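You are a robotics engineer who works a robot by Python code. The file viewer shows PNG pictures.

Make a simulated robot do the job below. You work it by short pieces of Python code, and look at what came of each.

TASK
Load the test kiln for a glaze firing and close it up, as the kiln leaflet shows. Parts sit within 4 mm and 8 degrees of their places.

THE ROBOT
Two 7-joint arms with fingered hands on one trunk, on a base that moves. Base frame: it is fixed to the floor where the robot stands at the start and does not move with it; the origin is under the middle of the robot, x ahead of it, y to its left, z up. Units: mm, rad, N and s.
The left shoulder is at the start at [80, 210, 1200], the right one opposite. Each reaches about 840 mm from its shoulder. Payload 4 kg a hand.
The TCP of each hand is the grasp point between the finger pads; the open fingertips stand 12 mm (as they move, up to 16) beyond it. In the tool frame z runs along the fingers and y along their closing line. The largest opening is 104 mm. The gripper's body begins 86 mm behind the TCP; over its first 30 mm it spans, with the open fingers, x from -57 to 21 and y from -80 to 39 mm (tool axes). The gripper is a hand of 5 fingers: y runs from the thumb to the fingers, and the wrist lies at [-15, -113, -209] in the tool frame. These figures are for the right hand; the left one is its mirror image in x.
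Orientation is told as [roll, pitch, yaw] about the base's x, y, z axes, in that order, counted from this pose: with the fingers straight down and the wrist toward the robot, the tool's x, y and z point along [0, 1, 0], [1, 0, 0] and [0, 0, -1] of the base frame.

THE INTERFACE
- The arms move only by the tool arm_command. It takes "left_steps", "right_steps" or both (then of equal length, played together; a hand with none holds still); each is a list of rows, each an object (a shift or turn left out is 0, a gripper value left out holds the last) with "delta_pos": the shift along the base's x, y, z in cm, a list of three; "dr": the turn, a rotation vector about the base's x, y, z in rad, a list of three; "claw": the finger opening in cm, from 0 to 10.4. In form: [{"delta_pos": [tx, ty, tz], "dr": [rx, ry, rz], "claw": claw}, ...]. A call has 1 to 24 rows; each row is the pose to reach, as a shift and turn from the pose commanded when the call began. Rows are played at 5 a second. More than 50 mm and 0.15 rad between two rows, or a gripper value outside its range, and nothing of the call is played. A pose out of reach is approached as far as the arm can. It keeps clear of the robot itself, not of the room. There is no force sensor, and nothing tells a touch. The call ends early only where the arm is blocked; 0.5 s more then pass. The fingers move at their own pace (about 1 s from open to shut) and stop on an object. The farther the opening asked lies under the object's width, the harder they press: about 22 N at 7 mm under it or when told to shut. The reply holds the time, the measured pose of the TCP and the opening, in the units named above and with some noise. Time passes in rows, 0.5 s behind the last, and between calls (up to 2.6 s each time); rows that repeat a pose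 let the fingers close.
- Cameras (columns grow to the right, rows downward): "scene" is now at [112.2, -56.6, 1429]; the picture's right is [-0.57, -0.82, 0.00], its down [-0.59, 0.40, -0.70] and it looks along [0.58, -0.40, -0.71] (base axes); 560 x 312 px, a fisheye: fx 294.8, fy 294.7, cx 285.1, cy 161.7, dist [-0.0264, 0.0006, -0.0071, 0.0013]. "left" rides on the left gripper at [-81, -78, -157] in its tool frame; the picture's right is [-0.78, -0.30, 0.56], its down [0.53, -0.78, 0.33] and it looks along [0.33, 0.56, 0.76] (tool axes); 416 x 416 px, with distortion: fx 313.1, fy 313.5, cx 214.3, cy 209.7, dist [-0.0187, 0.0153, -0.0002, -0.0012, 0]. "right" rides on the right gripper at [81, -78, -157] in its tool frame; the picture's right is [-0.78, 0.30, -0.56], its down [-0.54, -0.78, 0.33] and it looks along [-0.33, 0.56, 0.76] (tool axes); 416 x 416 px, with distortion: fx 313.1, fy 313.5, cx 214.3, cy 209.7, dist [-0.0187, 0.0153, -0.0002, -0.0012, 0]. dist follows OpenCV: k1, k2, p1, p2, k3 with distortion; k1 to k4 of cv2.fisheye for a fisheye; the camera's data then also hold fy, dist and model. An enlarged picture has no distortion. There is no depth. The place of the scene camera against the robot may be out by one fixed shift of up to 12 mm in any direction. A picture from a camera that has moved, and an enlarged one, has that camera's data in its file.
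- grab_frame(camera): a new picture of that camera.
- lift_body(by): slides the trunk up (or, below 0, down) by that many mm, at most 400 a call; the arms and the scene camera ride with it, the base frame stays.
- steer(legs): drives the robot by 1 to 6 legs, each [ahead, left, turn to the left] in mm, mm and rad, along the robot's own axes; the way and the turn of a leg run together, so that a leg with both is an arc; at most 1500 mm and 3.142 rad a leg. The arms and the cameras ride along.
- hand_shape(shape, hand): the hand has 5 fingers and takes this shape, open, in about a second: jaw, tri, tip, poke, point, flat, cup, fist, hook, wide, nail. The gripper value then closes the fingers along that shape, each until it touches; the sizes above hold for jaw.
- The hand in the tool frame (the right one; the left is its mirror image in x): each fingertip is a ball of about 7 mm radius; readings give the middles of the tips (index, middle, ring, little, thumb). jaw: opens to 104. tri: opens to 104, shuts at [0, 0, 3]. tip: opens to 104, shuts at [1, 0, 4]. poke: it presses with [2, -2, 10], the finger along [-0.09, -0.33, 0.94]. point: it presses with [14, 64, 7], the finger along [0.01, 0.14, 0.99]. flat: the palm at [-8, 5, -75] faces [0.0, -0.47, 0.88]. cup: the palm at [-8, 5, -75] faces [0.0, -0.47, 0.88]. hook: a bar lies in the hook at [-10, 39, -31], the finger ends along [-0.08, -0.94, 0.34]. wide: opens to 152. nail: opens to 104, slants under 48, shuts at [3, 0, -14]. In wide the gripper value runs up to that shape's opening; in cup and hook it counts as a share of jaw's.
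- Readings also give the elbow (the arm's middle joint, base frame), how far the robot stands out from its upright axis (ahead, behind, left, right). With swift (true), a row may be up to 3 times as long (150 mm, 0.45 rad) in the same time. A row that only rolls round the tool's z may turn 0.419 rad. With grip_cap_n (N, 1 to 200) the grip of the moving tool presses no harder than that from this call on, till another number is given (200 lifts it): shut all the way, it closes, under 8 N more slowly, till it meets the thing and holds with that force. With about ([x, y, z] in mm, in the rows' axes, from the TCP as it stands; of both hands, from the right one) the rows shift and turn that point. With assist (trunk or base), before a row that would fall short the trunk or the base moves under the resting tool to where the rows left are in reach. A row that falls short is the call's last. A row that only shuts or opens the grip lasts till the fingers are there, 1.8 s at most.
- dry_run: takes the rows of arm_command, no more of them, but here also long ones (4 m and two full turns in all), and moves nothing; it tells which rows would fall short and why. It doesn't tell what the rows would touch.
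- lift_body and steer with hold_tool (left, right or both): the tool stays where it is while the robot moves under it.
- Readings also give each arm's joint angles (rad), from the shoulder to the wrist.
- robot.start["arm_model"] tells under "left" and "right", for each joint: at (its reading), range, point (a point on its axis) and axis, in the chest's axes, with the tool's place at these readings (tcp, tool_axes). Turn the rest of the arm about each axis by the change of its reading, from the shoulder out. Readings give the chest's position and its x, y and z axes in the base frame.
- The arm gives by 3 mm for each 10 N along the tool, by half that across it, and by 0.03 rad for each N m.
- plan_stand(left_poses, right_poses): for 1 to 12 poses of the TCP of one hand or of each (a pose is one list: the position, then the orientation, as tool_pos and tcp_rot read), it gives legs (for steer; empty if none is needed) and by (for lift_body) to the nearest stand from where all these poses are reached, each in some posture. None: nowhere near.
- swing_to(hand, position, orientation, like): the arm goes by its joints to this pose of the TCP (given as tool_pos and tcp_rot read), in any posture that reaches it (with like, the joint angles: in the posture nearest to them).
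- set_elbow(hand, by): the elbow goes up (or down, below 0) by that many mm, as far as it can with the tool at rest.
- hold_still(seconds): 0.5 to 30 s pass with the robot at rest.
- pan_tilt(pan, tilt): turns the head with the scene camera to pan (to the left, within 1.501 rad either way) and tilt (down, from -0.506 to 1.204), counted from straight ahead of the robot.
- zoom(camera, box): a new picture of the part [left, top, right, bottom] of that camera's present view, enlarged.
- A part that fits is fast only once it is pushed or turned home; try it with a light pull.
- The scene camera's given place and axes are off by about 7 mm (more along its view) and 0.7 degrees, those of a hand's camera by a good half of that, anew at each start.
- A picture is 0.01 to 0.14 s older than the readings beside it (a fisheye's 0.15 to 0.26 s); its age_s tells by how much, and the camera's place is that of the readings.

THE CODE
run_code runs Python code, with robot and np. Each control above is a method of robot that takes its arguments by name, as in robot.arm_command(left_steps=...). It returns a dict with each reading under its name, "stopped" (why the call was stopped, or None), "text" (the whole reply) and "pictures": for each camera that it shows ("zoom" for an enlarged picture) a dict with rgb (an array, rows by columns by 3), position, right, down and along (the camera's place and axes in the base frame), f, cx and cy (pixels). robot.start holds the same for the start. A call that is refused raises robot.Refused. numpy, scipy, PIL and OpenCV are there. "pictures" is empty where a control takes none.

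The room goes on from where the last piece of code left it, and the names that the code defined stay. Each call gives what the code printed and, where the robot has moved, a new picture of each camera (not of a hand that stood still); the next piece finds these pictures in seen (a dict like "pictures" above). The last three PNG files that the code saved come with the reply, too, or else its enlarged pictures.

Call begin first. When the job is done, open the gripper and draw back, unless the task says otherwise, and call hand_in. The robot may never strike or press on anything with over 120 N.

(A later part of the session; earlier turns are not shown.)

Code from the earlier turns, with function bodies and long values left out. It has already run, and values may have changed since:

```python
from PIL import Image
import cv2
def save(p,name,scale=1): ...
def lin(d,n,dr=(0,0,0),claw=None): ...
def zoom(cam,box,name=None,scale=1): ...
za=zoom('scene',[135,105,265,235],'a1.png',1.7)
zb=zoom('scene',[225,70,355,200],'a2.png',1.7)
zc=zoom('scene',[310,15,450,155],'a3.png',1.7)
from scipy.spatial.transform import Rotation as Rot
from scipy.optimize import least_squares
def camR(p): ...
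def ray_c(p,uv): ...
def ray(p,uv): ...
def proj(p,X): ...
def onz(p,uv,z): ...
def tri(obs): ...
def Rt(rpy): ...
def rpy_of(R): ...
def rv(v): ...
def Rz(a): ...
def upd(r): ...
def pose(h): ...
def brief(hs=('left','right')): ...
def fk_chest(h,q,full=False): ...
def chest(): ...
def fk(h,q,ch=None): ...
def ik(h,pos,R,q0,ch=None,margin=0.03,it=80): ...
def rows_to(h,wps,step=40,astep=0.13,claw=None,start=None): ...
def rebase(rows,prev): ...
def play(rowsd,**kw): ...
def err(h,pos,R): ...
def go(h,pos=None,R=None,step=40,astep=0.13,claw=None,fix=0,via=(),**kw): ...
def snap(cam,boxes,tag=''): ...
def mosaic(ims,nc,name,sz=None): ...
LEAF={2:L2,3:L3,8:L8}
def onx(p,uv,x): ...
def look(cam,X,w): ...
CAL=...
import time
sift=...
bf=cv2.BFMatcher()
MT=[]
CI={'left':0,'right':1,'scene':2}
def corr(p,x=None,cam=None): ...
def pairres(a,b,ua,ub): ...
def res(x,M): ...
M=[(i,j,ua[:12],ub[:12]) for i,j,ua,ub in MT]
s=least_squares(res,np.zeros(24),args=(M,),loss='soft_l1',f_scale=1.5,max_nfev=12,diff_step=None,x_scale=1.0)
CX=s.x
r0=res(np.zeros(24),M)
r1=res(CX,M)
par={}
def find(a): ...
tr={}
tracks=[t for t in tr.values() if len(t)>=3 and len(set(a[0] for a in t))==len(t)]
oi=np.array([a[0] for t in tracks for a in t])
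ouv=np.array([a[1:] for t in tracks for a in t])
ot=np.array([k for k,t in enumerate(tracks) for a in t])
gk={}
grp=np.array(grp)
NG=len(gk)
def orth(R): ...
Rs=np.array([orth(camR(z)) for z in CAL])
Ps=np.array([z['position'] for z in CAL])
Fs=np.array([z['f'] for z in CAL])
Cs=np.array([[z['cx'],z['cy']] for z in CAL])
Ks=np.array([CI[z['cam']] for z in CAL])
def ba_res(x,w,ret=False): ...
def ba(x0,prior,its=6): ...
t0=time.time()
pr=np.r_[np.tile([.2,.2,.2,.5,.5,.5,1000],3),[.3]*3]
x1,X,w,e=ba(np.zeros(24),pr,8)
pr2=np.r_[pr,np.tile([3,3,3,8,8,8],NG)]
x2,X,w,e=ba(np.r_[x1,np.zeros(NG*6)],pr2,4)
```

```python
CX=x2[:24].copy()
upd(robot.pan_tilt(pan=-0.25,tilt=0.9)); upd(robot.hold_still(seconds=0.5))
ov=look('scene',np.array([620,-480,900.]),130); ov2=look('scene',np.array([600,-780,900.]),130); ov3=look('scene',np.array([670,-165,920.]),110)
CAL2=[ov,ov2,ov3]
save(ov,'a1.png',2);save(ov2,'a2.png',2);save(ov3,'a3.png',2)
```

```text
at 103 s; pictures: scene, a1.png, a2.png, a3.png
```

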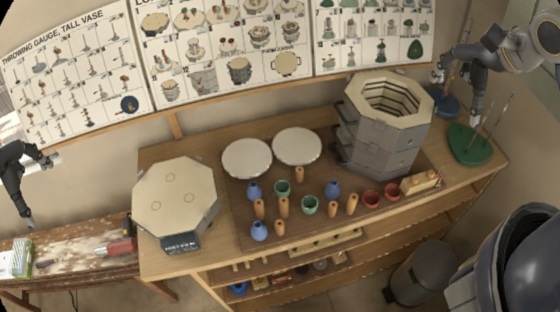

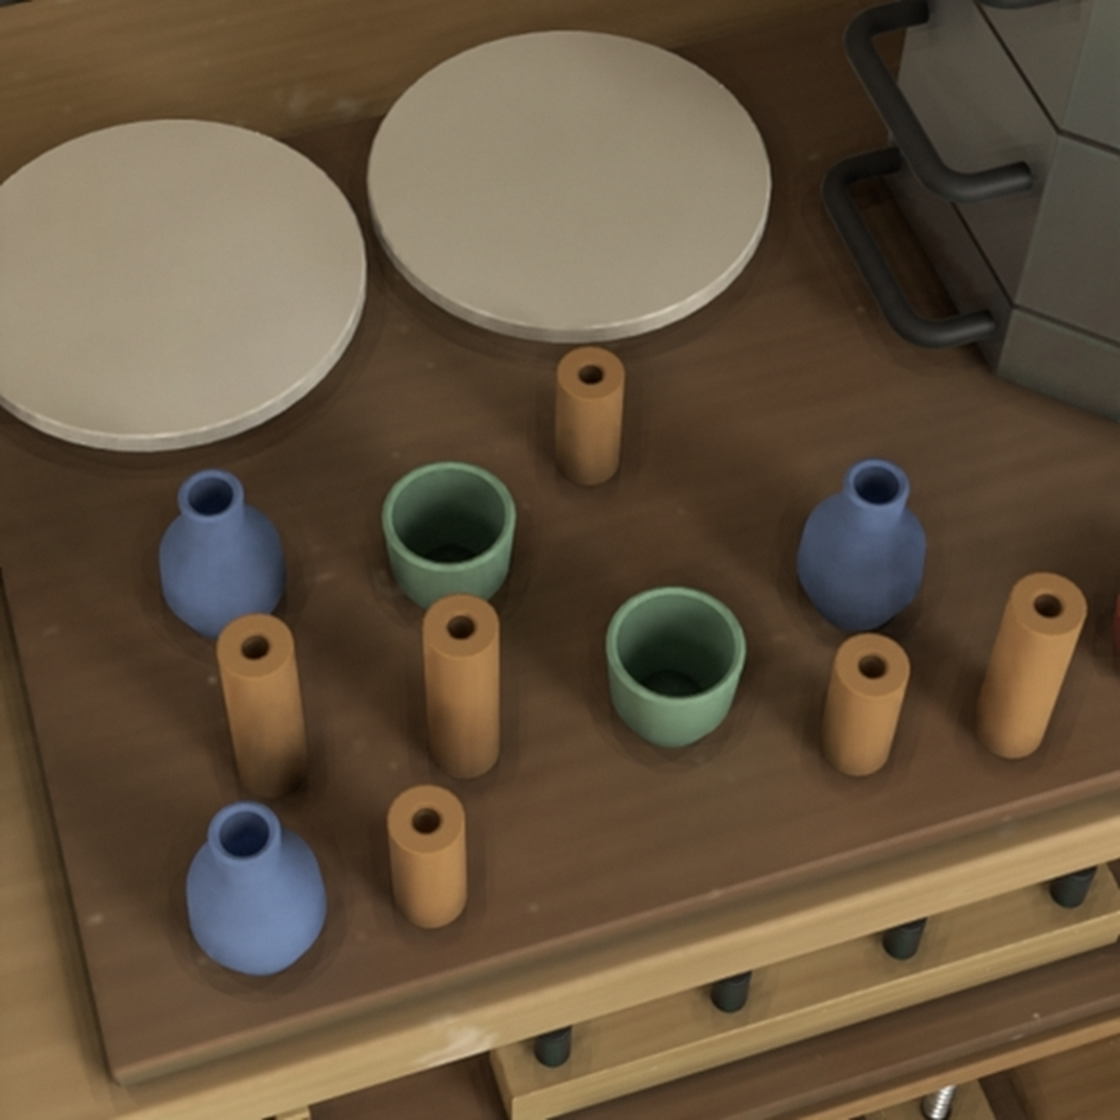

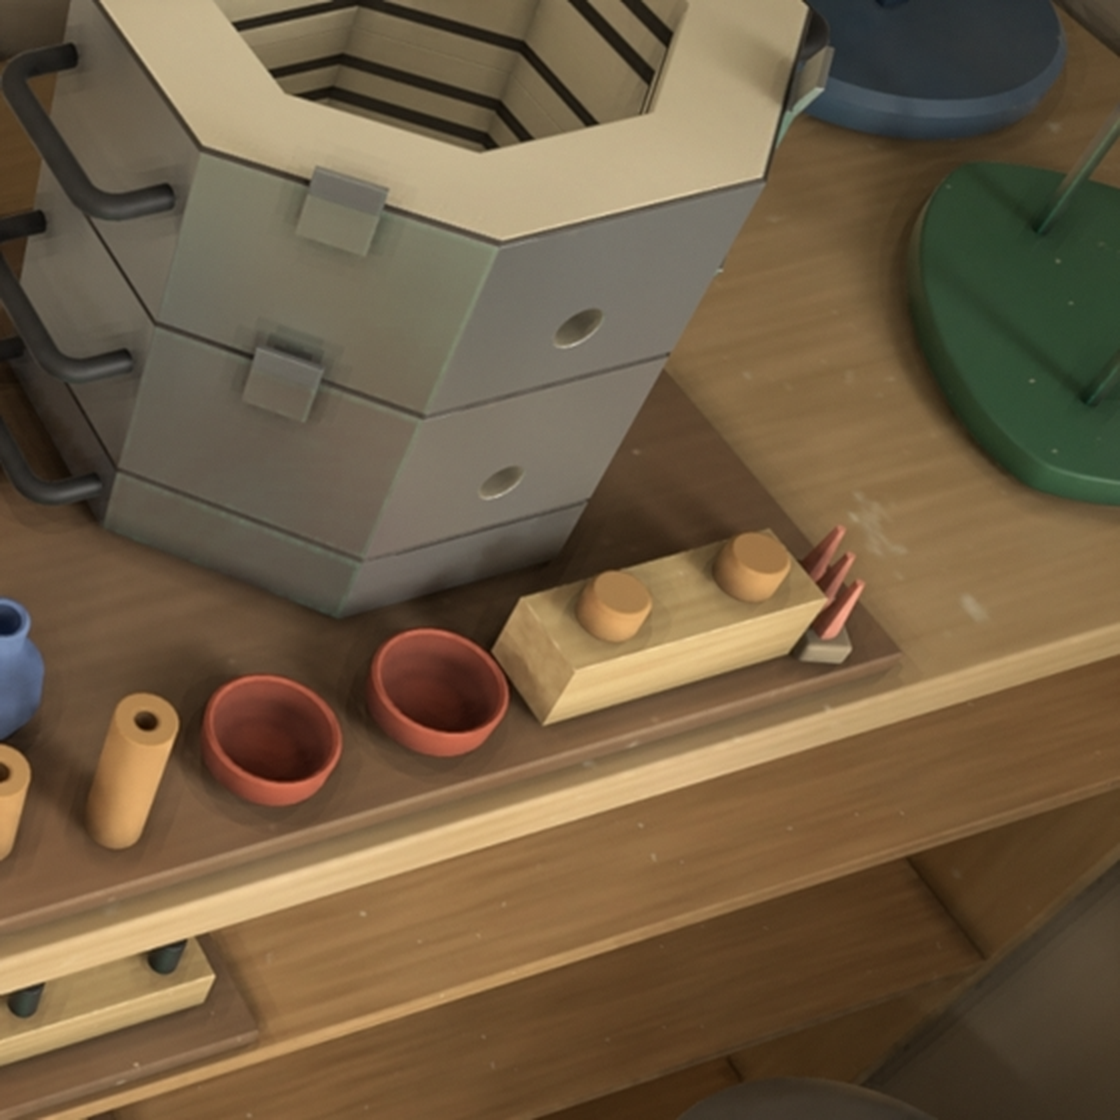

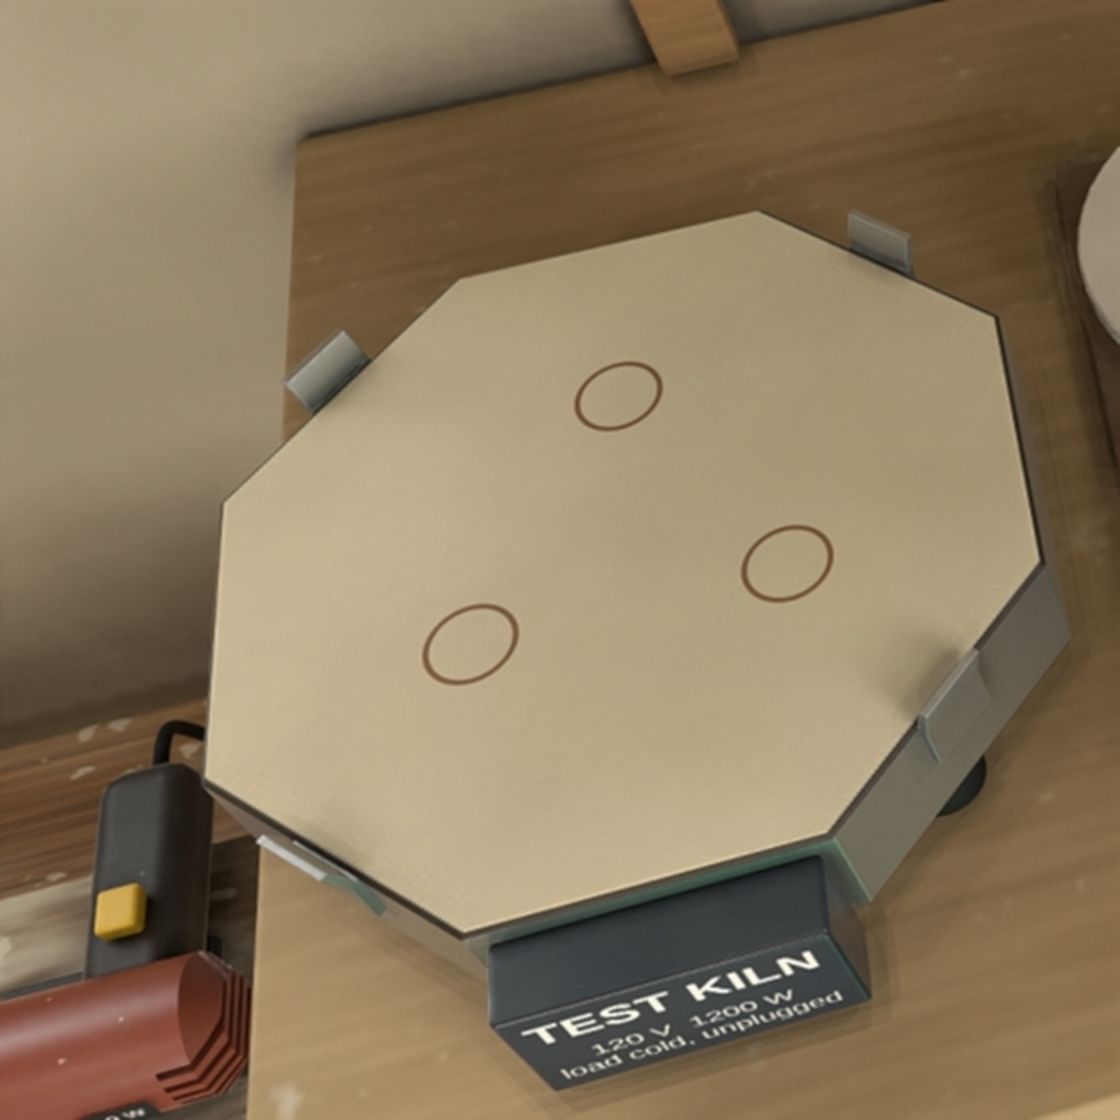

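```python
for z in (za,zb,zc): z['cam']='scene'
A,B,Cc=corr(za),corr(zb),corr(zc); O1,O2,O3=corr(ov),corr(ov2),corr(ov3)
F={}
lst={'mB':(O3,(619,396),A,(452,304)),'mR':(O3,(787,563),A,(645,363)),'mL':(O3,(470,644),A,(425,467)),
'v1':(O1,(245,830),B,(503,619)),'v2':(O1,(211,493),B,(358,443)),'v3':(O1,(877,483),B,(820,331)),
'L1':(O1,(255,646),B,(453,508)),'L2':(O1,(461,626),B,(593,462)),'L3':(O2,(146,720),Cc,(273,736)),
'S1':(O1,(426,820),B,(617,597)),'S2':(O1,(591,374),B,(579,331)),'S3':(O1,(872,666),B,(869,440)),
'c1':(O1,(449,518),B,(520,437)),'c2':(O1,(676,644),B,(723,469)),
'b1':(O2,(272,728),Cc,(326,758)),'b2':(O2,(439,683),Cc,(401,716)),'p1':(O2,(622,592),Cc,(484,634)),'p2':(O2,(760,552),Cc,(544,602)),
'sh2':(O1,(569,180),B,(483,245)),'cone1':(O2,(860,582),Cc,(598,609)),'cone3':(O2,(839,529),Cc,(575,589)),
'rc1':(O2,(500,243),Cc,(398,388)),'rc2':(O2,(201,149),Cc,(209,378)),'rb':(O2,(340,616),Cc,(323,708)),'h1':(O2,(578,328),Cc,(433,456)),'h2':(O2,(501,482),Cc,(397,589)),'board':(O2,(898,655),Cc,(623,657))}
for k,(p,u,q,v) in lst.items():
    X,e=tri([(p,np.array(u)/2-0.25),(q,np.array(v)/1.7-0.2)]); F[k]=X; print(k,X,e)
```

```text
mB [ 722.89 -149.19  918.52] [0.3, 0.3]
mR [ 646.37 -199.9   918.67] [0.4, 0.4]
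mL [ 640.23 -108.29  919.19] [0.3, 0.3]
v1 [ 534.6  -358.59  922.14] [0.2, 0.2]
v2 [ 648.14 -368.43  922.23] [0.5, 0.5]
v3 [ 603.94 -567.72  920.33] [0.2, 0.2]
L1 [ 586.06 -371.59  931.39] [0.4, 0.4]
L2 [ 578.63 -430.67  930.94] [0.3, 0.3]
L3 [ 544.07 -597.23  931.87] [0.3, 0.3]
S1 [ 532.96 -409.16  907.43] [0.2, 0.2]
S2 [ 675.87 -496.9   906.42] [0.3, 0.3]
S3 [ 550.29 -548.89  906.78] [0.4, 0.4]
c1 [ 637.7  -439.87  899.17] [0.3, 0.3]
c2 [ 576.86 -496.6   897.74] [0.1, 0.1]
b1 [ 555.32 -661.48  882.8 ] [1.0, 1.0]
b2 [ 561.11 -732.48  879.63] [0.1, 0.1]
p1 [ 565.99 -799.99  909.84] [0.1, 0.1]
p2 [ 571.03 -861.88  907.98] [0.1, 0.1]
sh2 [ 776.81 -516.73  886.94] [0.1, 0.1]
cone1 [ 554.87 -898.62  898.17] [0.1, 0.1]
cone3 [ 578.81 -905.82  898.34] [0.3, 0.3]
rc1 [ 612.29 -721.56 1066.56] [0.4, 0.4]
rc2 [ 676.44 -645.23 1067.96] [0.3, 0.3]
rb [ 607.67 -718.32  863.89] [0.3, 0.3]
h1 [ 612.61 -768.76 1014.29] [0.1, 0.1]
h2 [ 613.4  -769.63  927.63] [0.1, 0.1]
board [ 540.05 -924.27  860.67] [0.4, 0.4]
at 103 s; pictures: none, as the robot has not moved
```

```python
from scipy.ndimage import map_coordinates, gaussian_filter
def gray(p,mode='g'):
    im=p['rgb'].astype(float)
    if mode=='g': g=np.log(im.mean(2)+8)
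    return gaussian_filter(g,0.8)
def circ_pts(c,r,n=72,ang=None):
    a=np.linspace(0,2*np.pi,n,endpoint=False) if ang is None else ang
    return np.array(c)+r*np.c_[np.cos(a),np.sin(a),0*a],a
def circ_profile(p,g,c,r,rr,n=72,ang=None):
    a=np.linspace(0,2*np.pi,n,endpoint=False) if ang is None else ang
    d=np.c_[np.cos(a),np.sin(a),0*a]
    X=np.array(c)+(r+rr)[None,:,None]*d[:,None,:]
    uv=proj(p,X.reshape(-1,3)); H,W=g.shape
    ok=((uv[:,0]>1)&(uv[:,0]<W-2)&(uv[:,1]>1)&(uv[:,1]<H-2)).reshape(len(a),-1).all(1)
    return map_coordinates(g,[uv[:,1],uv[:,0]],order=1,mode='nearest').reshape(len(a),-1),ok,a
def fit_circ(p,c,r,pol,search=3.0,fine=1.0,g=None,fixr=False,ang=None,minfrac=0.6):
    """single view, z fixed. pol: +1 brighter outside, -1 darker outside, 0 any, 'ridge' dark line. returns centre, r, rms, frac, strength"""
    g=gray(p) if g is None else g; c=np.array(c,float)
    if (c-p['position'])@p['along']<30: return None
    mmpp=np.linalg.norm(c-p['position'])/p['f']; h=max(0.6*mmpp,0.25)
    def score(prof,st):
        k=max(1,int(round(h/st)))
        if pol=='ridge':
            k=max(1,int(round(max(1.2,1.5*mmpp)/st))); return np.roll(prof,k,1)+np.roll(prof,-k,1)-2*prof,k
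        d=np.roll(prof,-k,1)-np.roll(prof,k,1)
        return (np.abs(d) if pol==0 else d*pol),k
    st=0.1
    if search>0:
        S=min(search*1.5+2,r-0.2); rr=np.arange(-S,search*1.5+2,st); prof,ok,a=circ_profile(p,g,c,r,rr,ang=ang)
        if ok.mean()<minfrac: return None
        sc,k=score(prof,st); sc[:,:k]=0; sc[:,-k:]=0; sc=np.sign(sc)*np.sqrt(np.abs(sc))
        best=(-1e9,0,0); gx=np.arange(-search,search+.01,0.4)
        DX,DY=np.meshgrid(gx,gx); DX=DX.ravel(); DY=DY.ravel()
        dd=DX[:,None]*np.cos(a)+DY[:,None]*np.sin(a); pp=DX[:,None]*np.sin(a)-DY[:,None]*np.cos(a)
        off=dd+np.sqrt(np.maximum(r*r-pp*pp,0))-r
        idx=np.clip(np.round((off-rr[0])/st).astype(int),0,len(rr)-1)
        tot=(sc[np.arange(len(a))[None,:],idx]*ok).sum(1); b=np.argmax(tot); c=c+[DX[b],DY[b],0]
    for it in range(3):
        rr=np.arange(-fine-2.5,fine+2.5,st); prof,ok,a=circ_profile(p,g,c,r,rr,ang=ang)
        if ok.mean()<minfrac: return None
        sc,k=score(prof,st); sc=np.where(np.abs(rr)<=fine,sc,-9); j=sc.argmax(1); s=sc.max(1); off=rr[j]
        good=ok&(np.abs(off)<fine-0.11)&(s>0.25*np.median(s[ok]))
        if good.sum()<10: return None
        Aa=np.c_[np.cos(a),np.sin(a),np.ones(len(a))*(0 if fixr else 1)]; w=good*1.0
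        for _ in range(5):
            sol=np.linalg.lstsq(Aa*w[:,None],off*w,rcond=None)[0]; e=off-Aa@sol; w=good/np.sqrt(1+(e/0.25)**2)
        c=c+[sol[0],sol[1],0]; r=r+sol[2]
    inl=good&(np.abs(e)<0.5)
    return c,r,float(np.sqrt(np.mean(e[inl]**2))) if inl.any() else 9,float(inl.mean()),float(np.median(s[ok]))
for k,r_,pol in [('mB',12.5,'ridge'),('mL',12.5,'ridge'),('L1',3.5,1),('S1',3.5,1),('v1',6.5,1),('c1',17.5,1)]:
    print(k,fit_circ(O3 if k[0]=='m' else O1,F[k],r_,pol,fine=1.5))
```

```text
mB (array([ 723.51, -148.69,  918.52]), np.float64(12.766180843847051), 0.1155707479702814, 1.0, 0.530288996231433)
mL (array([ 640.65, -108.16,  919.19]), np.float64(12.766398971574086), 0.10535509670829821, 1.0, 0.5850523138320032)
L1 (array([ 586.28, -371.28,  931.39]), np.float64(3.824087842308932), 0.12892430004653166, 1.0, 0.3826856230237834)
S1 (array([ 533.12, -408.96,  907.43]), np.float64(3.930177357135725), 0.12611780617546028, 0.9444444444444444, 0.3667759495014842)
v1 (array([ 533.86, -357.93,  922.14]), np.float64(6.808248637016378), 0.12089250098817869, 1.0, 0.31895650163780065)
c1 (array([ 638.58, -440.03,  899.17]), np.float64(17.789029190005852), 0.14953729343054561, 1.0, 0.241844309845471)
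at 103 s; pictures: none, as the robot has not moved
```

```python
CAL+=CAL2
spec={k:(12.75,'ridge') for k in('mB','mL','mR')}
spec.update({k:(3.85,1) for k in('L1','L2','L3','S1','S2','S3')}); spec.update({k:(6.8,1) for k in('v1','v2','v3')}); spec.update({k:(17.8,1) for k in('c1','c2')})
obs={k:[] for k in spec}
for i,z in enumerate(CAL):
    p=corr(z); g=gray(p)
    for k,(r_,pol) in spec.items():
        f=fit_circ(p,F[k],r_,pol,search=4.0,g=g,minfrac=0.95)
        if f is None or f[3]<0.75 or abs(f[1]-r_)>0.5 or f[4]<0.1: continue
        obs[k].append((i,proj(p,f[0]),f[0]-F[k]))
for k in obs: print(k,len(obs[k]),[CAL[o[0]]['cam'][0] for o in obs[k]])
def setup(tracks_):
    global oi,ouv,ot,grp,NG,Rs,Ps,Fs,Cs,Ks,tracks
    tracks=tracks_
    oi=np.array([a[0] for t in tracks for a in t]); ouv=np.array([a[1:] for t in tracks for a in t]); ot=np.array([k for k,t in enumerate(tracks) for a in t])
    gk={}; grp=np.array([gk.setdefault((z['cam'],z['st']['t']),len(gk)) for z in CAL]); NG=len(gk)
    Rs=np.array([orth(camR(z)) for z in CAL]); Ps=np.array([z['position'] for z in CAL]); Fs=np.array([z['f'] for z in CAL]); Cs=np.array([[z['cx'],z['cy']] for z in CAL]); Ks=np.array([CI[z['cam']] for z in CAL])
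tr0=list(tracks)
bt=[[(o[0],o[1][0],o[1][1]) for o in obs[k]] for k in spec]
setup(bt*3+tr0[::3])
pr2=np.r_[pr*0.5,np.tile([1.5,1.5,1.5,4,4,4],NG)]
x3,X,w,e=ba(np.r_[CX,np.zeros(NG*6)],pr2,6); print(x3[:21].reshape(3,7),x3[21:24]); print(x3[24:].reshape(NG,6).std(0))
for n,k in enumerate(spec): print(k,X[n],np.linalg.norm(e[ot==n],axis=1).round(1))
```

```text
mB 14 ['r', 'r', 'r', 'r', 'l', 'l', 'l', 'l', 's', 's', 's', 's', 's', 's']
mL 10 ['r', 'r', 'l', 'l', 'l', 's', 's', 's', 's', 's']
mR 10 ['r', 'r', 'l', 'l', 'l', 's', 's', 's', 's', 's']
L1 9 ['r', 'r', 'r', 'l', 'l', 's', 's', 's', 's']
L2 8 ['r', 'r', 'l', 'l', 's', 's', 's', 's']
L3 8 ['r', 'l', 'l', 's', 's', 's', 's', 's']
S1 5 ['l', 'l', 's', 's', 's']
S2 12 ['r', 'r', 'r', 'r', 'r', 'l', 'l', 's', 's', 's', 's', 's']
S3 7 ['r', 'r', 'l', 's', 's', 's', 's']
v1 7 ['r', 'r', 'l', 'l', 's', 's', 's']
v2 12 ['r', 'r', 'r', 'r', 'r', 'l', 'l', 's', 's', 's', 's', 's']
v3 8 ['r', 'r', 'r', 'l', 's', 's', 's', 's']
c1 8 ['r', 'r', 'l', 'l', 's', 's', 's', 's']
c2 8 ['r', 'r', 'l', 'l', 's', 's', 's', 's']
median px 0.18089466999687445
[[ -7.3    7.32   2.02   0.86  -3.95   7.14   0.  ]
 [ -8.65  -7.75  -5.17  -1.41   2.31  -3.82   0.  ]
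 [  8.28 -18.49  -3.85  -2.27   6.64  -4.41  -0.  ]] [ 1.78 -6.05 -4.32]
[0.93 0.64 0.45 0.2  0.28 0.22]
mB [ 723.13 -149.95  918.95] [0.1 0.1 3.1 3.2 0.3 0.1 0.1 0.1 0.2 0.1 0.1 0.2 0.1 0.2]
mL [ 640.57 -109.25  919.32] [0.  0.1 0.3 0.5 0.2 0.2 0.1 0.1 0.1 0.1]
mR [ 646.41 -201.    919.43] [0.  3.1 0.2 0.2 0.2 0.2 0.1 0.1 0.1 0.1]
L1 [ 585.62 -372.44  932.9 ] [0.3 2.9 1.9 0.2 0.4 0.2 0.1 0.1 0.1]
L2 [ 577.75 -431.19  933.17] [0.2 1.3 0.2 0.1 0.1 0.3 0.1 0.1]
L3 [ 543.75 -597.59  933.69] [0.1 0.1 0.1 0.1 0.4 0.2 0.1 0.2]
S1 [ 532.45 -409.98  909.25] [0.2 0.1 0.1 0.1 0.1]
S2 [ 674.52 -497.05  909.15] [0.1 0.  0.4 0.2 0.8 0.2 0.1 0.1 0.1 0.3 0.1 0.1]
S3 [ 549.42 -549.07  909.52] [0.2 1.6 0.1 0.1 0.4 0.1 0.1]
v1 [ 533.36 -359.16  923.66] [0.3 3.3 0.2 0.2 0.3 0.3 0.1]
v2 [ 647.07 -368.86  923.62] [0.3 0.7 0.3 2.9 0.8 0.4 0.1 0.2 0.1 0.1 0.1 0.1]
v3 [ 601.74 -567.14  924.01] [0.2 0.3 1.2 0.1 0.1 0.2 0.2 0.1]
c1 [ 638.16 -441.04  900.28] [0.  0.7 0.2 0.3 0.1 0.2 0.1 0.1]
c2 [ 575.85 -497.06  900.12] [0.1 1.2 0.1 0.3 0.1 0.2 0.1 0. ]
at 103 s; pictures: none, as the robot has not moved
```

```python
CX=x3[:24].copy()
for n,k in enumerate(spec): F[k]=X[n].copy()
en=np.linalg.norm(e,axis=1)
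for g in range(NG):
    m=grp[oi]==g
    if m.sum()==0: continue
    i0=oi[m][0]; print(g,CAL[i0]['cam'],m.sum(),np.percentile(en[m],[50,90]),x3[24:].reshape(NG,6)[g])
XL=X[len(bt)*3:]; m=(XL[:,1]<-150)&(XL[:,1]>-570)&(XL[:,0]>880)&(XL[:,0]<1050)&(XL[:,2]>1060)
P=XL[m]
for _ in range(6):
    c=P.mean(0); n=np.linalg.svd(P-c)[2][2]; d=(P-c)@n; P=P[np.abs(d)<max(2.5*d.std(),0.5)]
n=n*np.sign(-n[0]); print(c,n,len(P),d.std())
LC,LN=c,n
LU=np.cross([0,0,1],LN); LU/=np.linalg.norm(LU); LU*=np.sign(-LU[1]); LV=np.cross(LU,LN); LV*=np.sign(-LV[2]); print(LU,LV)
def rect(z,cu=None,size=100,ppm=9):
    p=corr(z)
    if cu is None:
        d=ray(p,(208,208)); Xc=p['position']+d*((LC-p['position'])@LN)/(d@LN); cu=np.array([(Xc-LC)@LU,(Xc-LC)@LV])
    g=(np.arange(int(size*ppm))-size*ppm/2)/ppm; U,V=np.meshgrid(g+cu[0],g+cu[1])
    uv=proj(p,(LC+U.ravel()[:,None]*LU+V.ravel()[:,None]*LV)).astype(np.float32).reshape(*U.shape,2)
    return cv2.remap(p['rgb'],uv[...,0],uv[...,1],cv2.INTER_CUBIC),cu
RP={}
for k in LEAF: RP[k],cu=rect(LEAF[k],size=110); print(k,cu)
save(RP[3],'a1.png');save(RP['6b'],'a2.png');save(RP[9],'a3.png')
```

```text
0 right 93 [0.15 0.32] [ 0.44  0.23  0.22 -0.02 -0.15  0.1 ]
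1 right 188 [0.16 0.35] [ 0.02  0.34  0.13  0.09 -0.14  0.39]
2 right 82 [0.29 0.9 ] [-0.84 -0.05  0.7  -0.06  0.25 -0.06]
3 right 163 [0.13 0.36] [-1.29  0.52 -0.09  0.14  0.32  0.15]
4 right 30 [0.27 0.56] [-0.44  0.38 -0.14  0.13  0.15  0.08]
5 right 80 [3.58 4.22] [-0.17  0.02 -0.02  0.    0.05  0.02]
6 right 56 [0.73 1.6 ] [-0.07 -0.22 -0.62 -0.09 -0.04  0.39]
7 right 191 [0.19 0.49] [-1.15 -1.99 -0.18 -0.56  0.44 -0.5 ]
8 right 205 [0.21 0.57] [ 3.02  0.76 -0.19  0.33 -0.8  -0.5 ]
9 right 197 [0.11 0.31] [ 0.43 -0.03  0.19  0.03 -0.06 -0.09]
10 left 79 [0.19 0.46] [ 0.28 -0.38 -0.04 -0.14 -0.08 -0.21]
11 left 208 [0.15 0.38] [ 0.07  0.32  0.91  0.23 -0.09  0.14]
12 left 115 [0.2  0.74] [-1.41  0.53  0.3   0.11  0.46 -0.31]
13 left 192 [0.17 0.38] [ 2.02 -1.08 -1.17 -0.31 -0.64  0.17]
14 left 70 [0.19 0.56] [ 0.48 -0.95 -0.21 -0.38 -0.15 -0.08]
15 left 102 [0.22 0.78] [-0.53  1.25  0.19  0.38  0.11  0.1 ]
16 left 44 [0.27 0.84] [-0.85 -0.05 -0.23 -0.06  0.36  0.18]
17 left 228 [0.16 0.42] [-0.1   0.37  0.25  0.17  0.02  0.05]
18 scene 313 [0.18 0.46] [-0.05  0.17 -0.08  0.05  0.01 -0.01]
19 scene 455 [0.15 0.41] [-0.03 -0.3   0.87 -0.05  0.03 -0.07]
20 scene 426 [0.22 0.54] [ 0.07  0.24 -0.68  0.   -0.03 -0.05]
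21 scene 302 [0.21 0.64] [ 0.21 -0.1  -0.01  0.   -0.05 -0.02]
22 scene 496 [0.17 0.39] [-0.17 -0.42  0.18 -0.08  0.05  0.11]
23 scene 45 [0.11 0.17] [-0.01  0.33 -0.29  0.06  0.    0.02]
[ 897.92 -393.95 1286.81] [-0.96 -0.06  0.26] 156 0.26059264682129907
[ 0.06 -1.    0.  ] [-0.26 -0.02 -0.96]
2 [-110.16    5.54]
3 [-30.21   9.52]
8 [-35.11  92.75]
7 [-111.48   89.37]
4 [45.57 -3.15]
9 [50.2  82.84]
10 [130.26  87.17]
13 [ -9.8  168.61]
14 [107.66 165.27]
5 [128.66  -3.55]
1 [-191.22   13.73]
6 [-190.08   82.94]
12 [-105.32  172.14]
6b [-189.99   82.98]
at 103 s; pictures: a1.png, a2.png, a3.png
```

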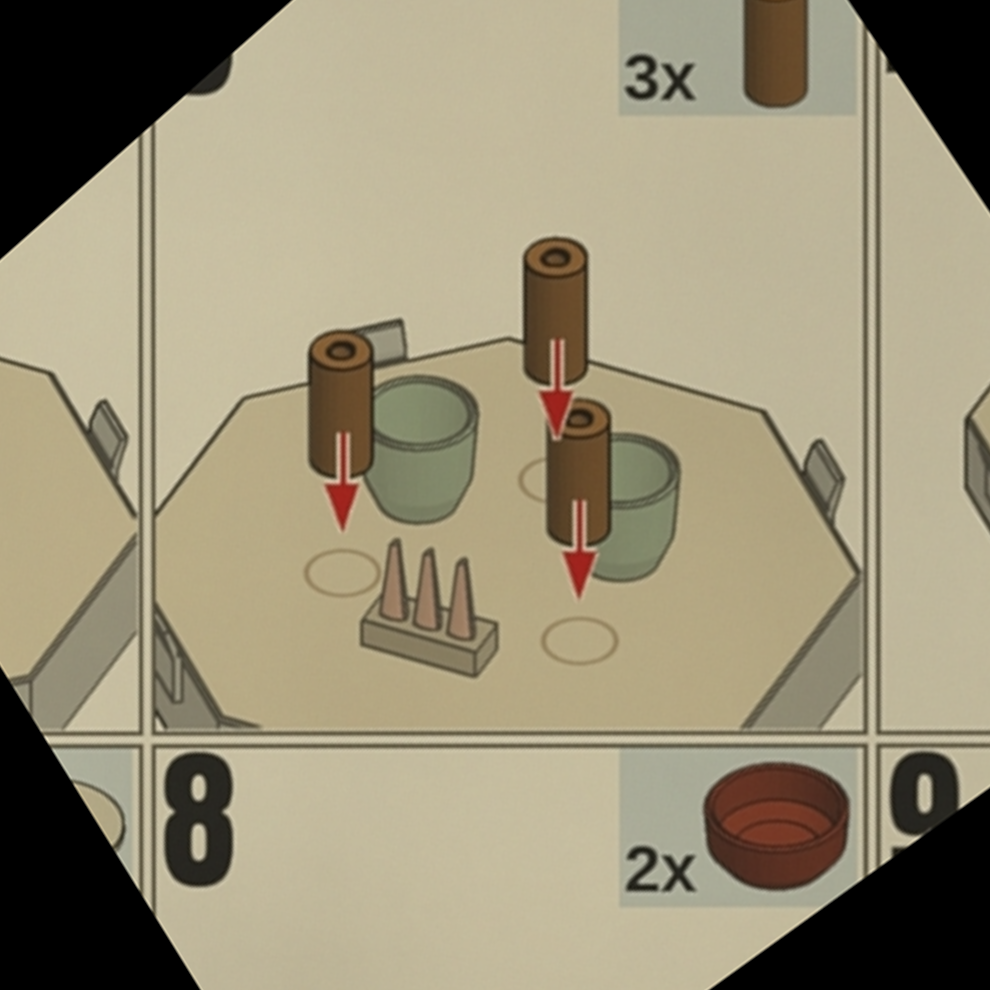

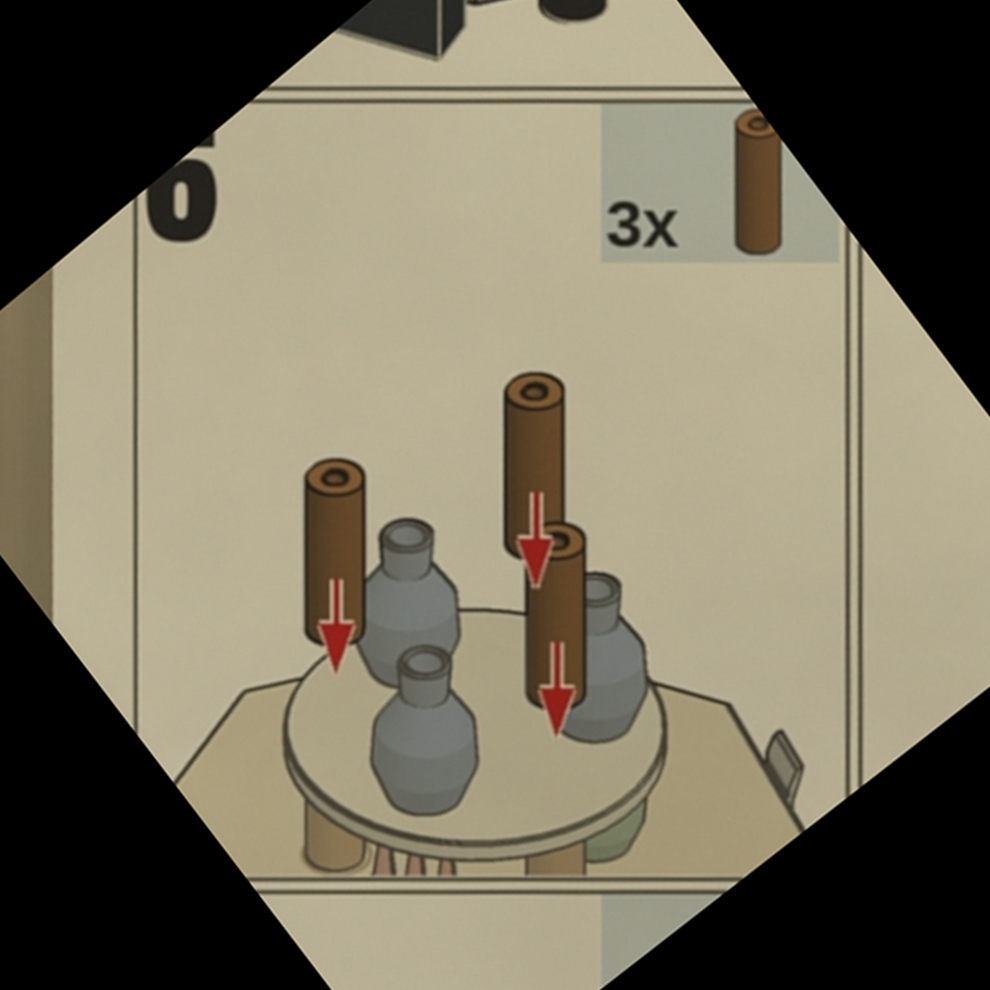

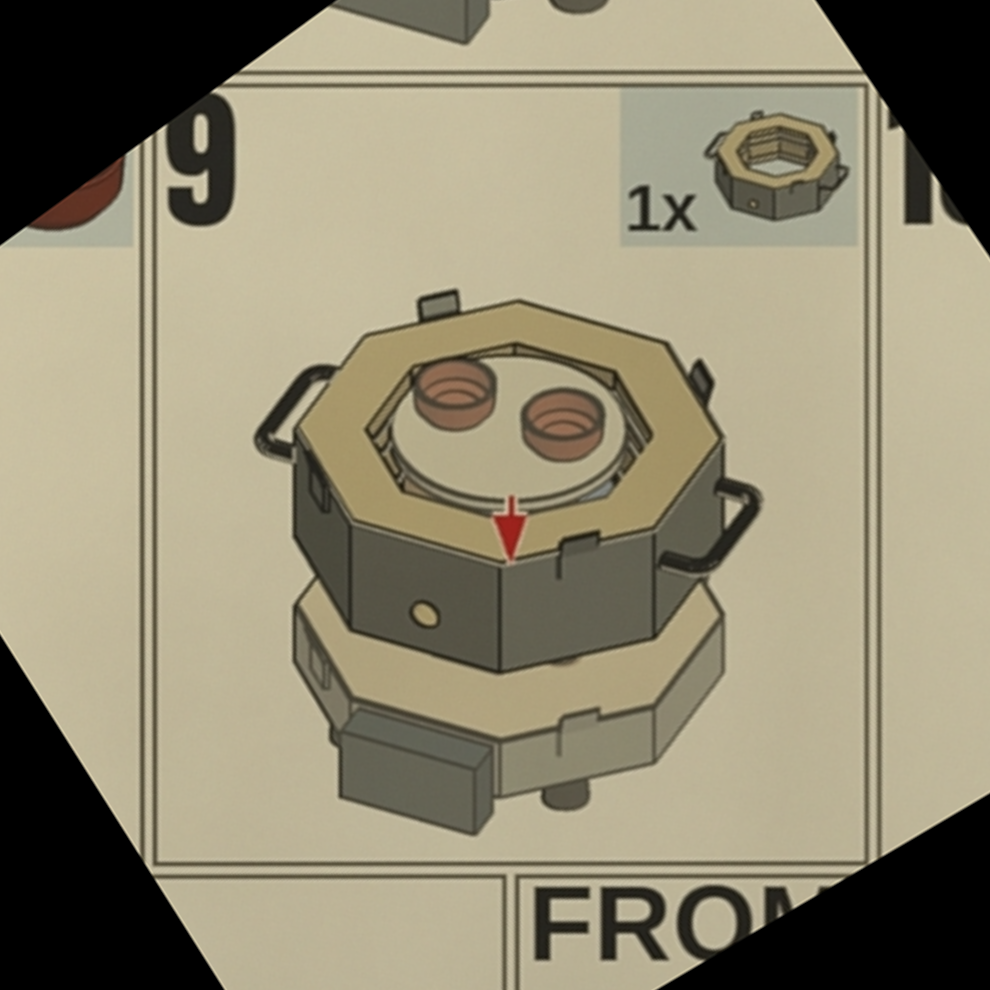

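```python
KC=(F['mB']+F['mL']+F['mR'])/3
ang=[np.arctan2(*(F[k]-KC)[[1,0]])-a for k,a in(('mB',0),('mL',2*np.pi/3),('mR',-2*np.pi/3))]; KY=np.mean(ang); print(KC,np.degrees(ang),[np.linalg.norm(F[k]-KC) for k in('mB','mL','mR')])
def kf(u,v,z=0): return KC+Rz(KY)@np.array([v,-u,z],float)
def unk(X):
    d=Rz(-KY)@(np.array(X)-KC); return np.array([-d[1],d[0],d[2]])
O1,O2,O3=corr(ov),corr(ov2),corr(ov3)
for uv in [(461,278),(758,210),(999,317),(1044,564),(833,837),(460,938),(203,783),(222,501)]:
    X_=unk(onz(O3,np.array(uv)/2-.25,KC[2])); print(X_,np.hypot(*X_[:2]),np.degrees(np.arctan2(X_[1],X_[0])))
for z in (O1,O2):
    pass
A,B,Cc=corr(za),corr(zb),corr(zc)
print('board',tri([(O1,np.array((95,917))/2-.25),(B,np.array((410,810))/1.7-.2)]))
for k,r_ in(('L1',11),('S1',11),('c1',20),('v1',9.5)): print(k,fit_circ(O1,F[k],r_,-1,search=0,fine=1.5))
print(fit_circ(O1,[776.8,-516.7,888],70,-1,search=3,fine=2))
save(RP[2],'a1.png');save(RP[5],'a2.png');save(RP[8],'a3.png')
```

```text
[ 670.04 -153.4   919.23] [3.72 3.72 3.6 ] [np.float64(53.20889772268133), np.float64(53.08068411101248), np.float64(53.1438549148913)]
[-48.05 118.68   0.  ] 128.03748690628495 112.04317937211792
[ 48.67 118.64   0.  ] 128.2363411418709 67.69494163968722
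[120.15  47.93   0.  ] 129.35366963930718 21.749539289309837
[119.59 -50.17   0.  ] 129.68551734403837 -22.757852079130938
[  49.79 -120.6     0.  ] 130.47722447249967 -67.56654087251904
[ -49.84 -119.95    0.  ] 129.88762596151676 -112.56332428971142
[-119.38  -50.09    0.  ] 129.46016966580328 -157.2361003437445
[-119.39   49.31    0.  ] 129.16998209932086 157.5587741178314
board (array([ 544.95, -314.79,  847.74]), [10.7, 10.7])
L1 (array([ 585.5, -372.2,  932.9]), np.float64(11.207457322992845), 0.19274369298978591, 0.6666666666666666, 0.11691161908910797)
S1 (array([ 532.57, -409.83,  909.25]), np.float64(11.065451384105994), 0.15222486794860732, 0.7083333333333334, 0.19504931173903683)
c1 (array([ 637.9 , -440.71,  900.28]), np.float64(20.910244810096874), 0.20266558626633002, 0.9305555555555556, 0.24621273230877305)
v1 (array([ 533.19, -358.79,  923.66]), np.float64(10.090593850567627), 0.16905005019730576, 0.6944444444444444, 0.20680591123529268)
(array([ 773.97, -516.21,  888.  ]), np.float64(71.60796443233802), 0.1627672135988728, 0.4583333333333333, 0.25691175287586976)
at 103 s; pictures: a1.png, a2.png, a3.png
```

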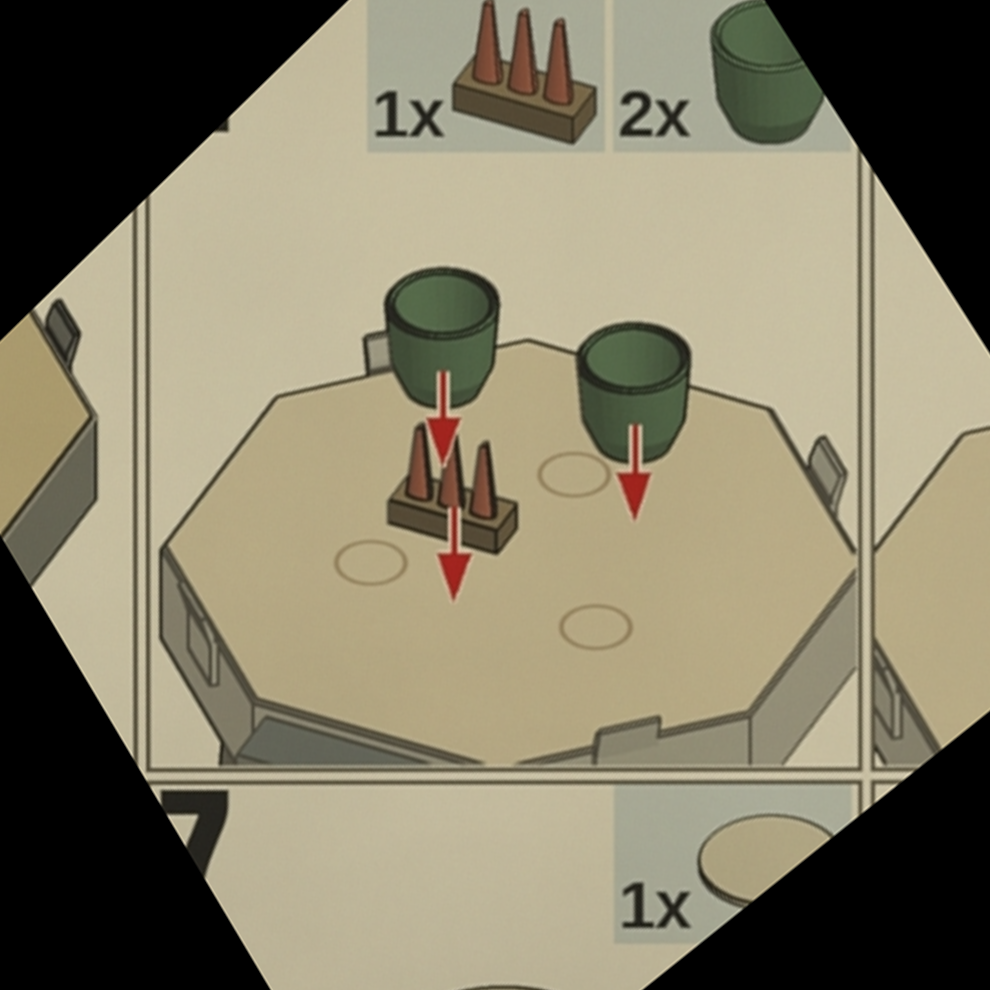

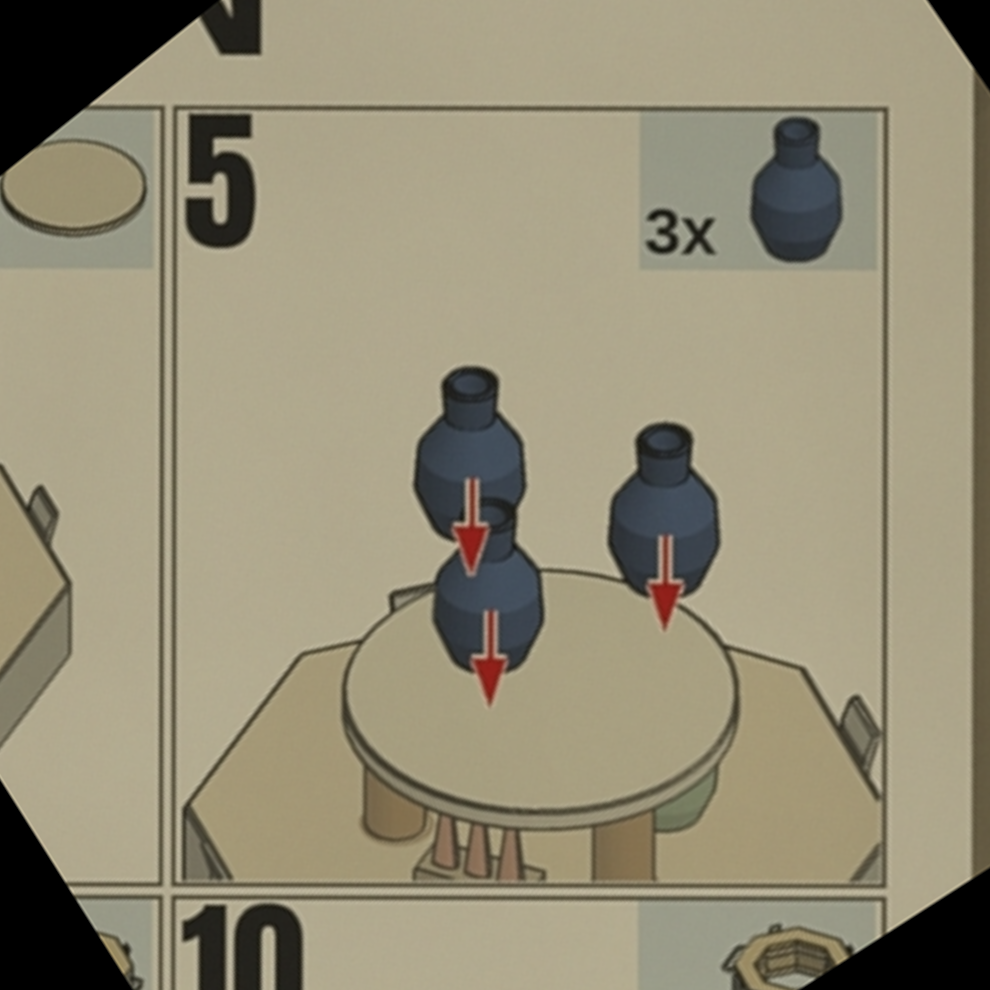

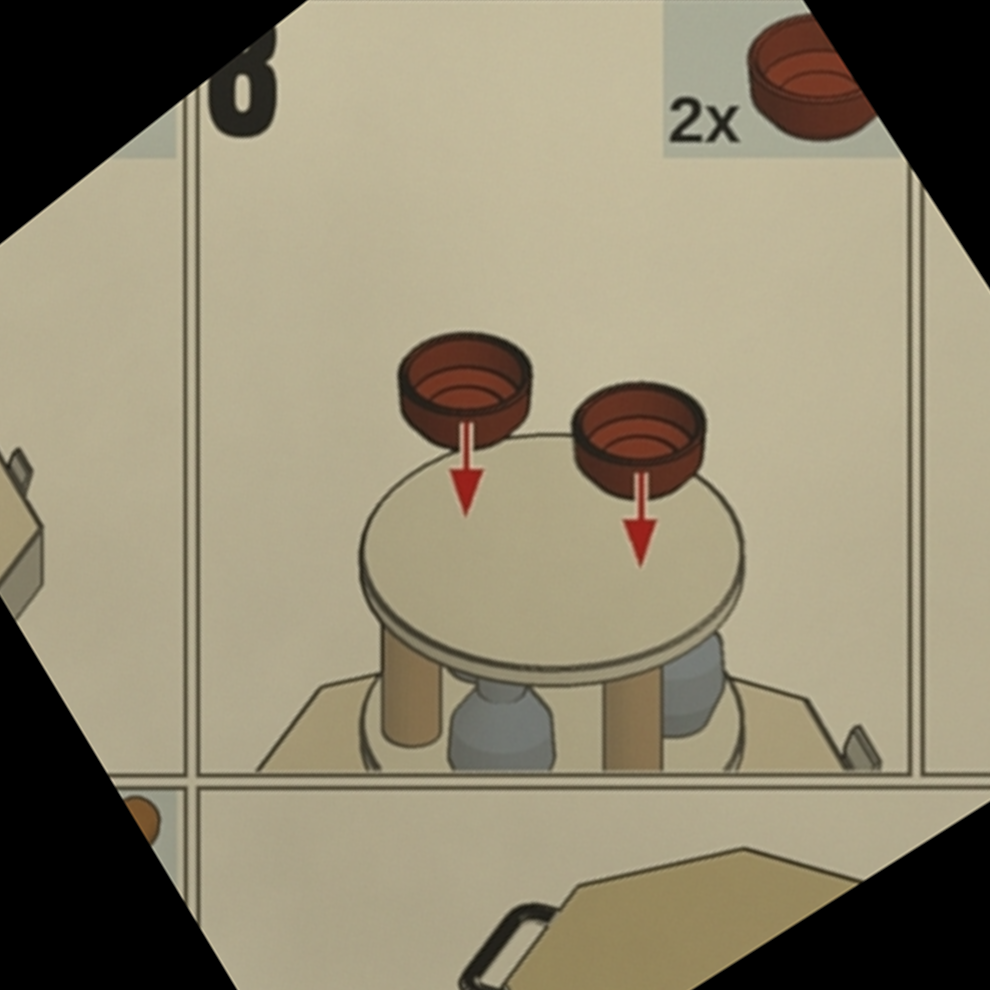

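```python
def ridgeimg(im):
    g=gaussian_filter(im.astype(float).mean(2),1.0); return gaussian_filter(g,4)-g
def lp(P,X):  # P: s,az,el,ox,oy
    s,az,el,ox,oy=P; X=np.array(X,float).reshape(-1,3)
    xr=X[:,0]*np.cos(az)+X[:,1]*np.sin(az); dp=-X[:,0]*np.sin(az)+X[:,1]*np.cos(az)
    return np.c_[ox+s*xr,oy-s*(dp*np.sin(el)+X[:,2]*np.cos(el))]
def C3(u,v,z,r,n=60): a=np.linspace(0,2*np.pi,n); return np.c_[u+r*np.cos(a),v+r*np.sin(a),z+0*a]
def octa(ap,z,n=12):
    a=np.radians(22.5+45*np.arange(9)); V=np.c_[np.cos(a),np.sin(a)]*ap/np.cos(np.pi/8)
    return np.array([[*(V[i]+(V[i+1]-V[i])*t),z] for i in range(8) for t in np.linspace(0,1,n)])
def box3(u,v,z0,z1,du,dv):
    c=[(u-du,v-dv),(u+du,v-dv),(u+du,v+dv),(u-du,v+dv),(u-du,v-dv)]
    return [np.array([[*p,z0] for p in c]),np.array([[*p,z1] for p in c])]
MK=[(0,53),(-45.9,-26.5),(45.9,-26.5)]
from scipy.optimize import minimize
def fitP(im,P0,X,fixang=None):
    Rg=ridgeimg(im)
    for sg in (2.5,1.0,0.3):
        Rr=gaussian_filter(np.clip(Rg,0,25),sg)
        def f(x):
            P=np.array(P0)+x*[.01,.003,.003,1,1]
            if fixang is not None: P[1:3]=fixang
            uv=lp(P,X); return -map_coordinates(Rr,[uv[:,1],uv[:,0]],order=1).mean()
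        x=minimize(f,np.zeros(5),method='Powell',bounds=[(-4,4)]*5).x; P0=np.array(P0)+x*[.01,.003,.003,1,1]
        if fixang is not None: P0[1:3]=fixang
    return P0
Xm=np.concatenate([C3(*m,0,12.75) for m in MK]); Xo=octa(119.5,0)
P2=fitP(RP[2],[2.71,np.radians(25),np.radians(38),513.5,554.3],Xm); print(P2,np.degrees(P2[1:3]))
P2o=fitP(RP[2],P2,Xo); print(P2o,np.degrees(P2o[1:3]))
P3=fitP(RP[3],[2.835,P2[1],P2[2],492.7,564.3],Xm,fixang=P2[1:3]); print(P3)
def over(im,P,curves,crop,sc,name):
    x0,y0,x1,y1=crop; o=cv2.resize(im[y0:y1,x0:x1],None,fx=sc,fy=sc,interpolation=cv2.INTER_CUBIC).copy()
    for c in curves:
        uv=(lp(P,c)-[x0,y0]+.5)*sc-.5; cv2.polylines(o,[np.round(uv*16).astype(np.int32)],False,(0,255,255),1,cv2.LINE_AA,4)
    Image.fromarray(o).save(name)
over(RP[3],P3,[C3(*m,0,12.75) for m in MK]+[C3(-39,22.5,40,21),C3(39,22.5,40,21),C3(-39,22.5,0,13),C3(39,22.5,0,13)]+box3(0,-52,0,10,22,9)+[octa(120,0)],(280,330,700,700),2.6,'a1.png')
save(np.ascontiguousarray(RP[2][0:160,430:620]),'a2.png',4)
zz=look('right',np.array([565,-902,880.]),60); zs=look('scene',np.array([565,-902,880.]),40)
mosaic([zz,zs],2,'a3.png',600)
```

```text
[  2.7    0.44   0.66 513.13 554.5 ] [24.94 38.1 ]
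[  2.69   0.43   0.66 512.43 553.52] [24.72 38.01]
[  2.85   0.44   0.66 492.52 564.34]
at 103 s; pictures: a1.png, a2.png, a3.png
```

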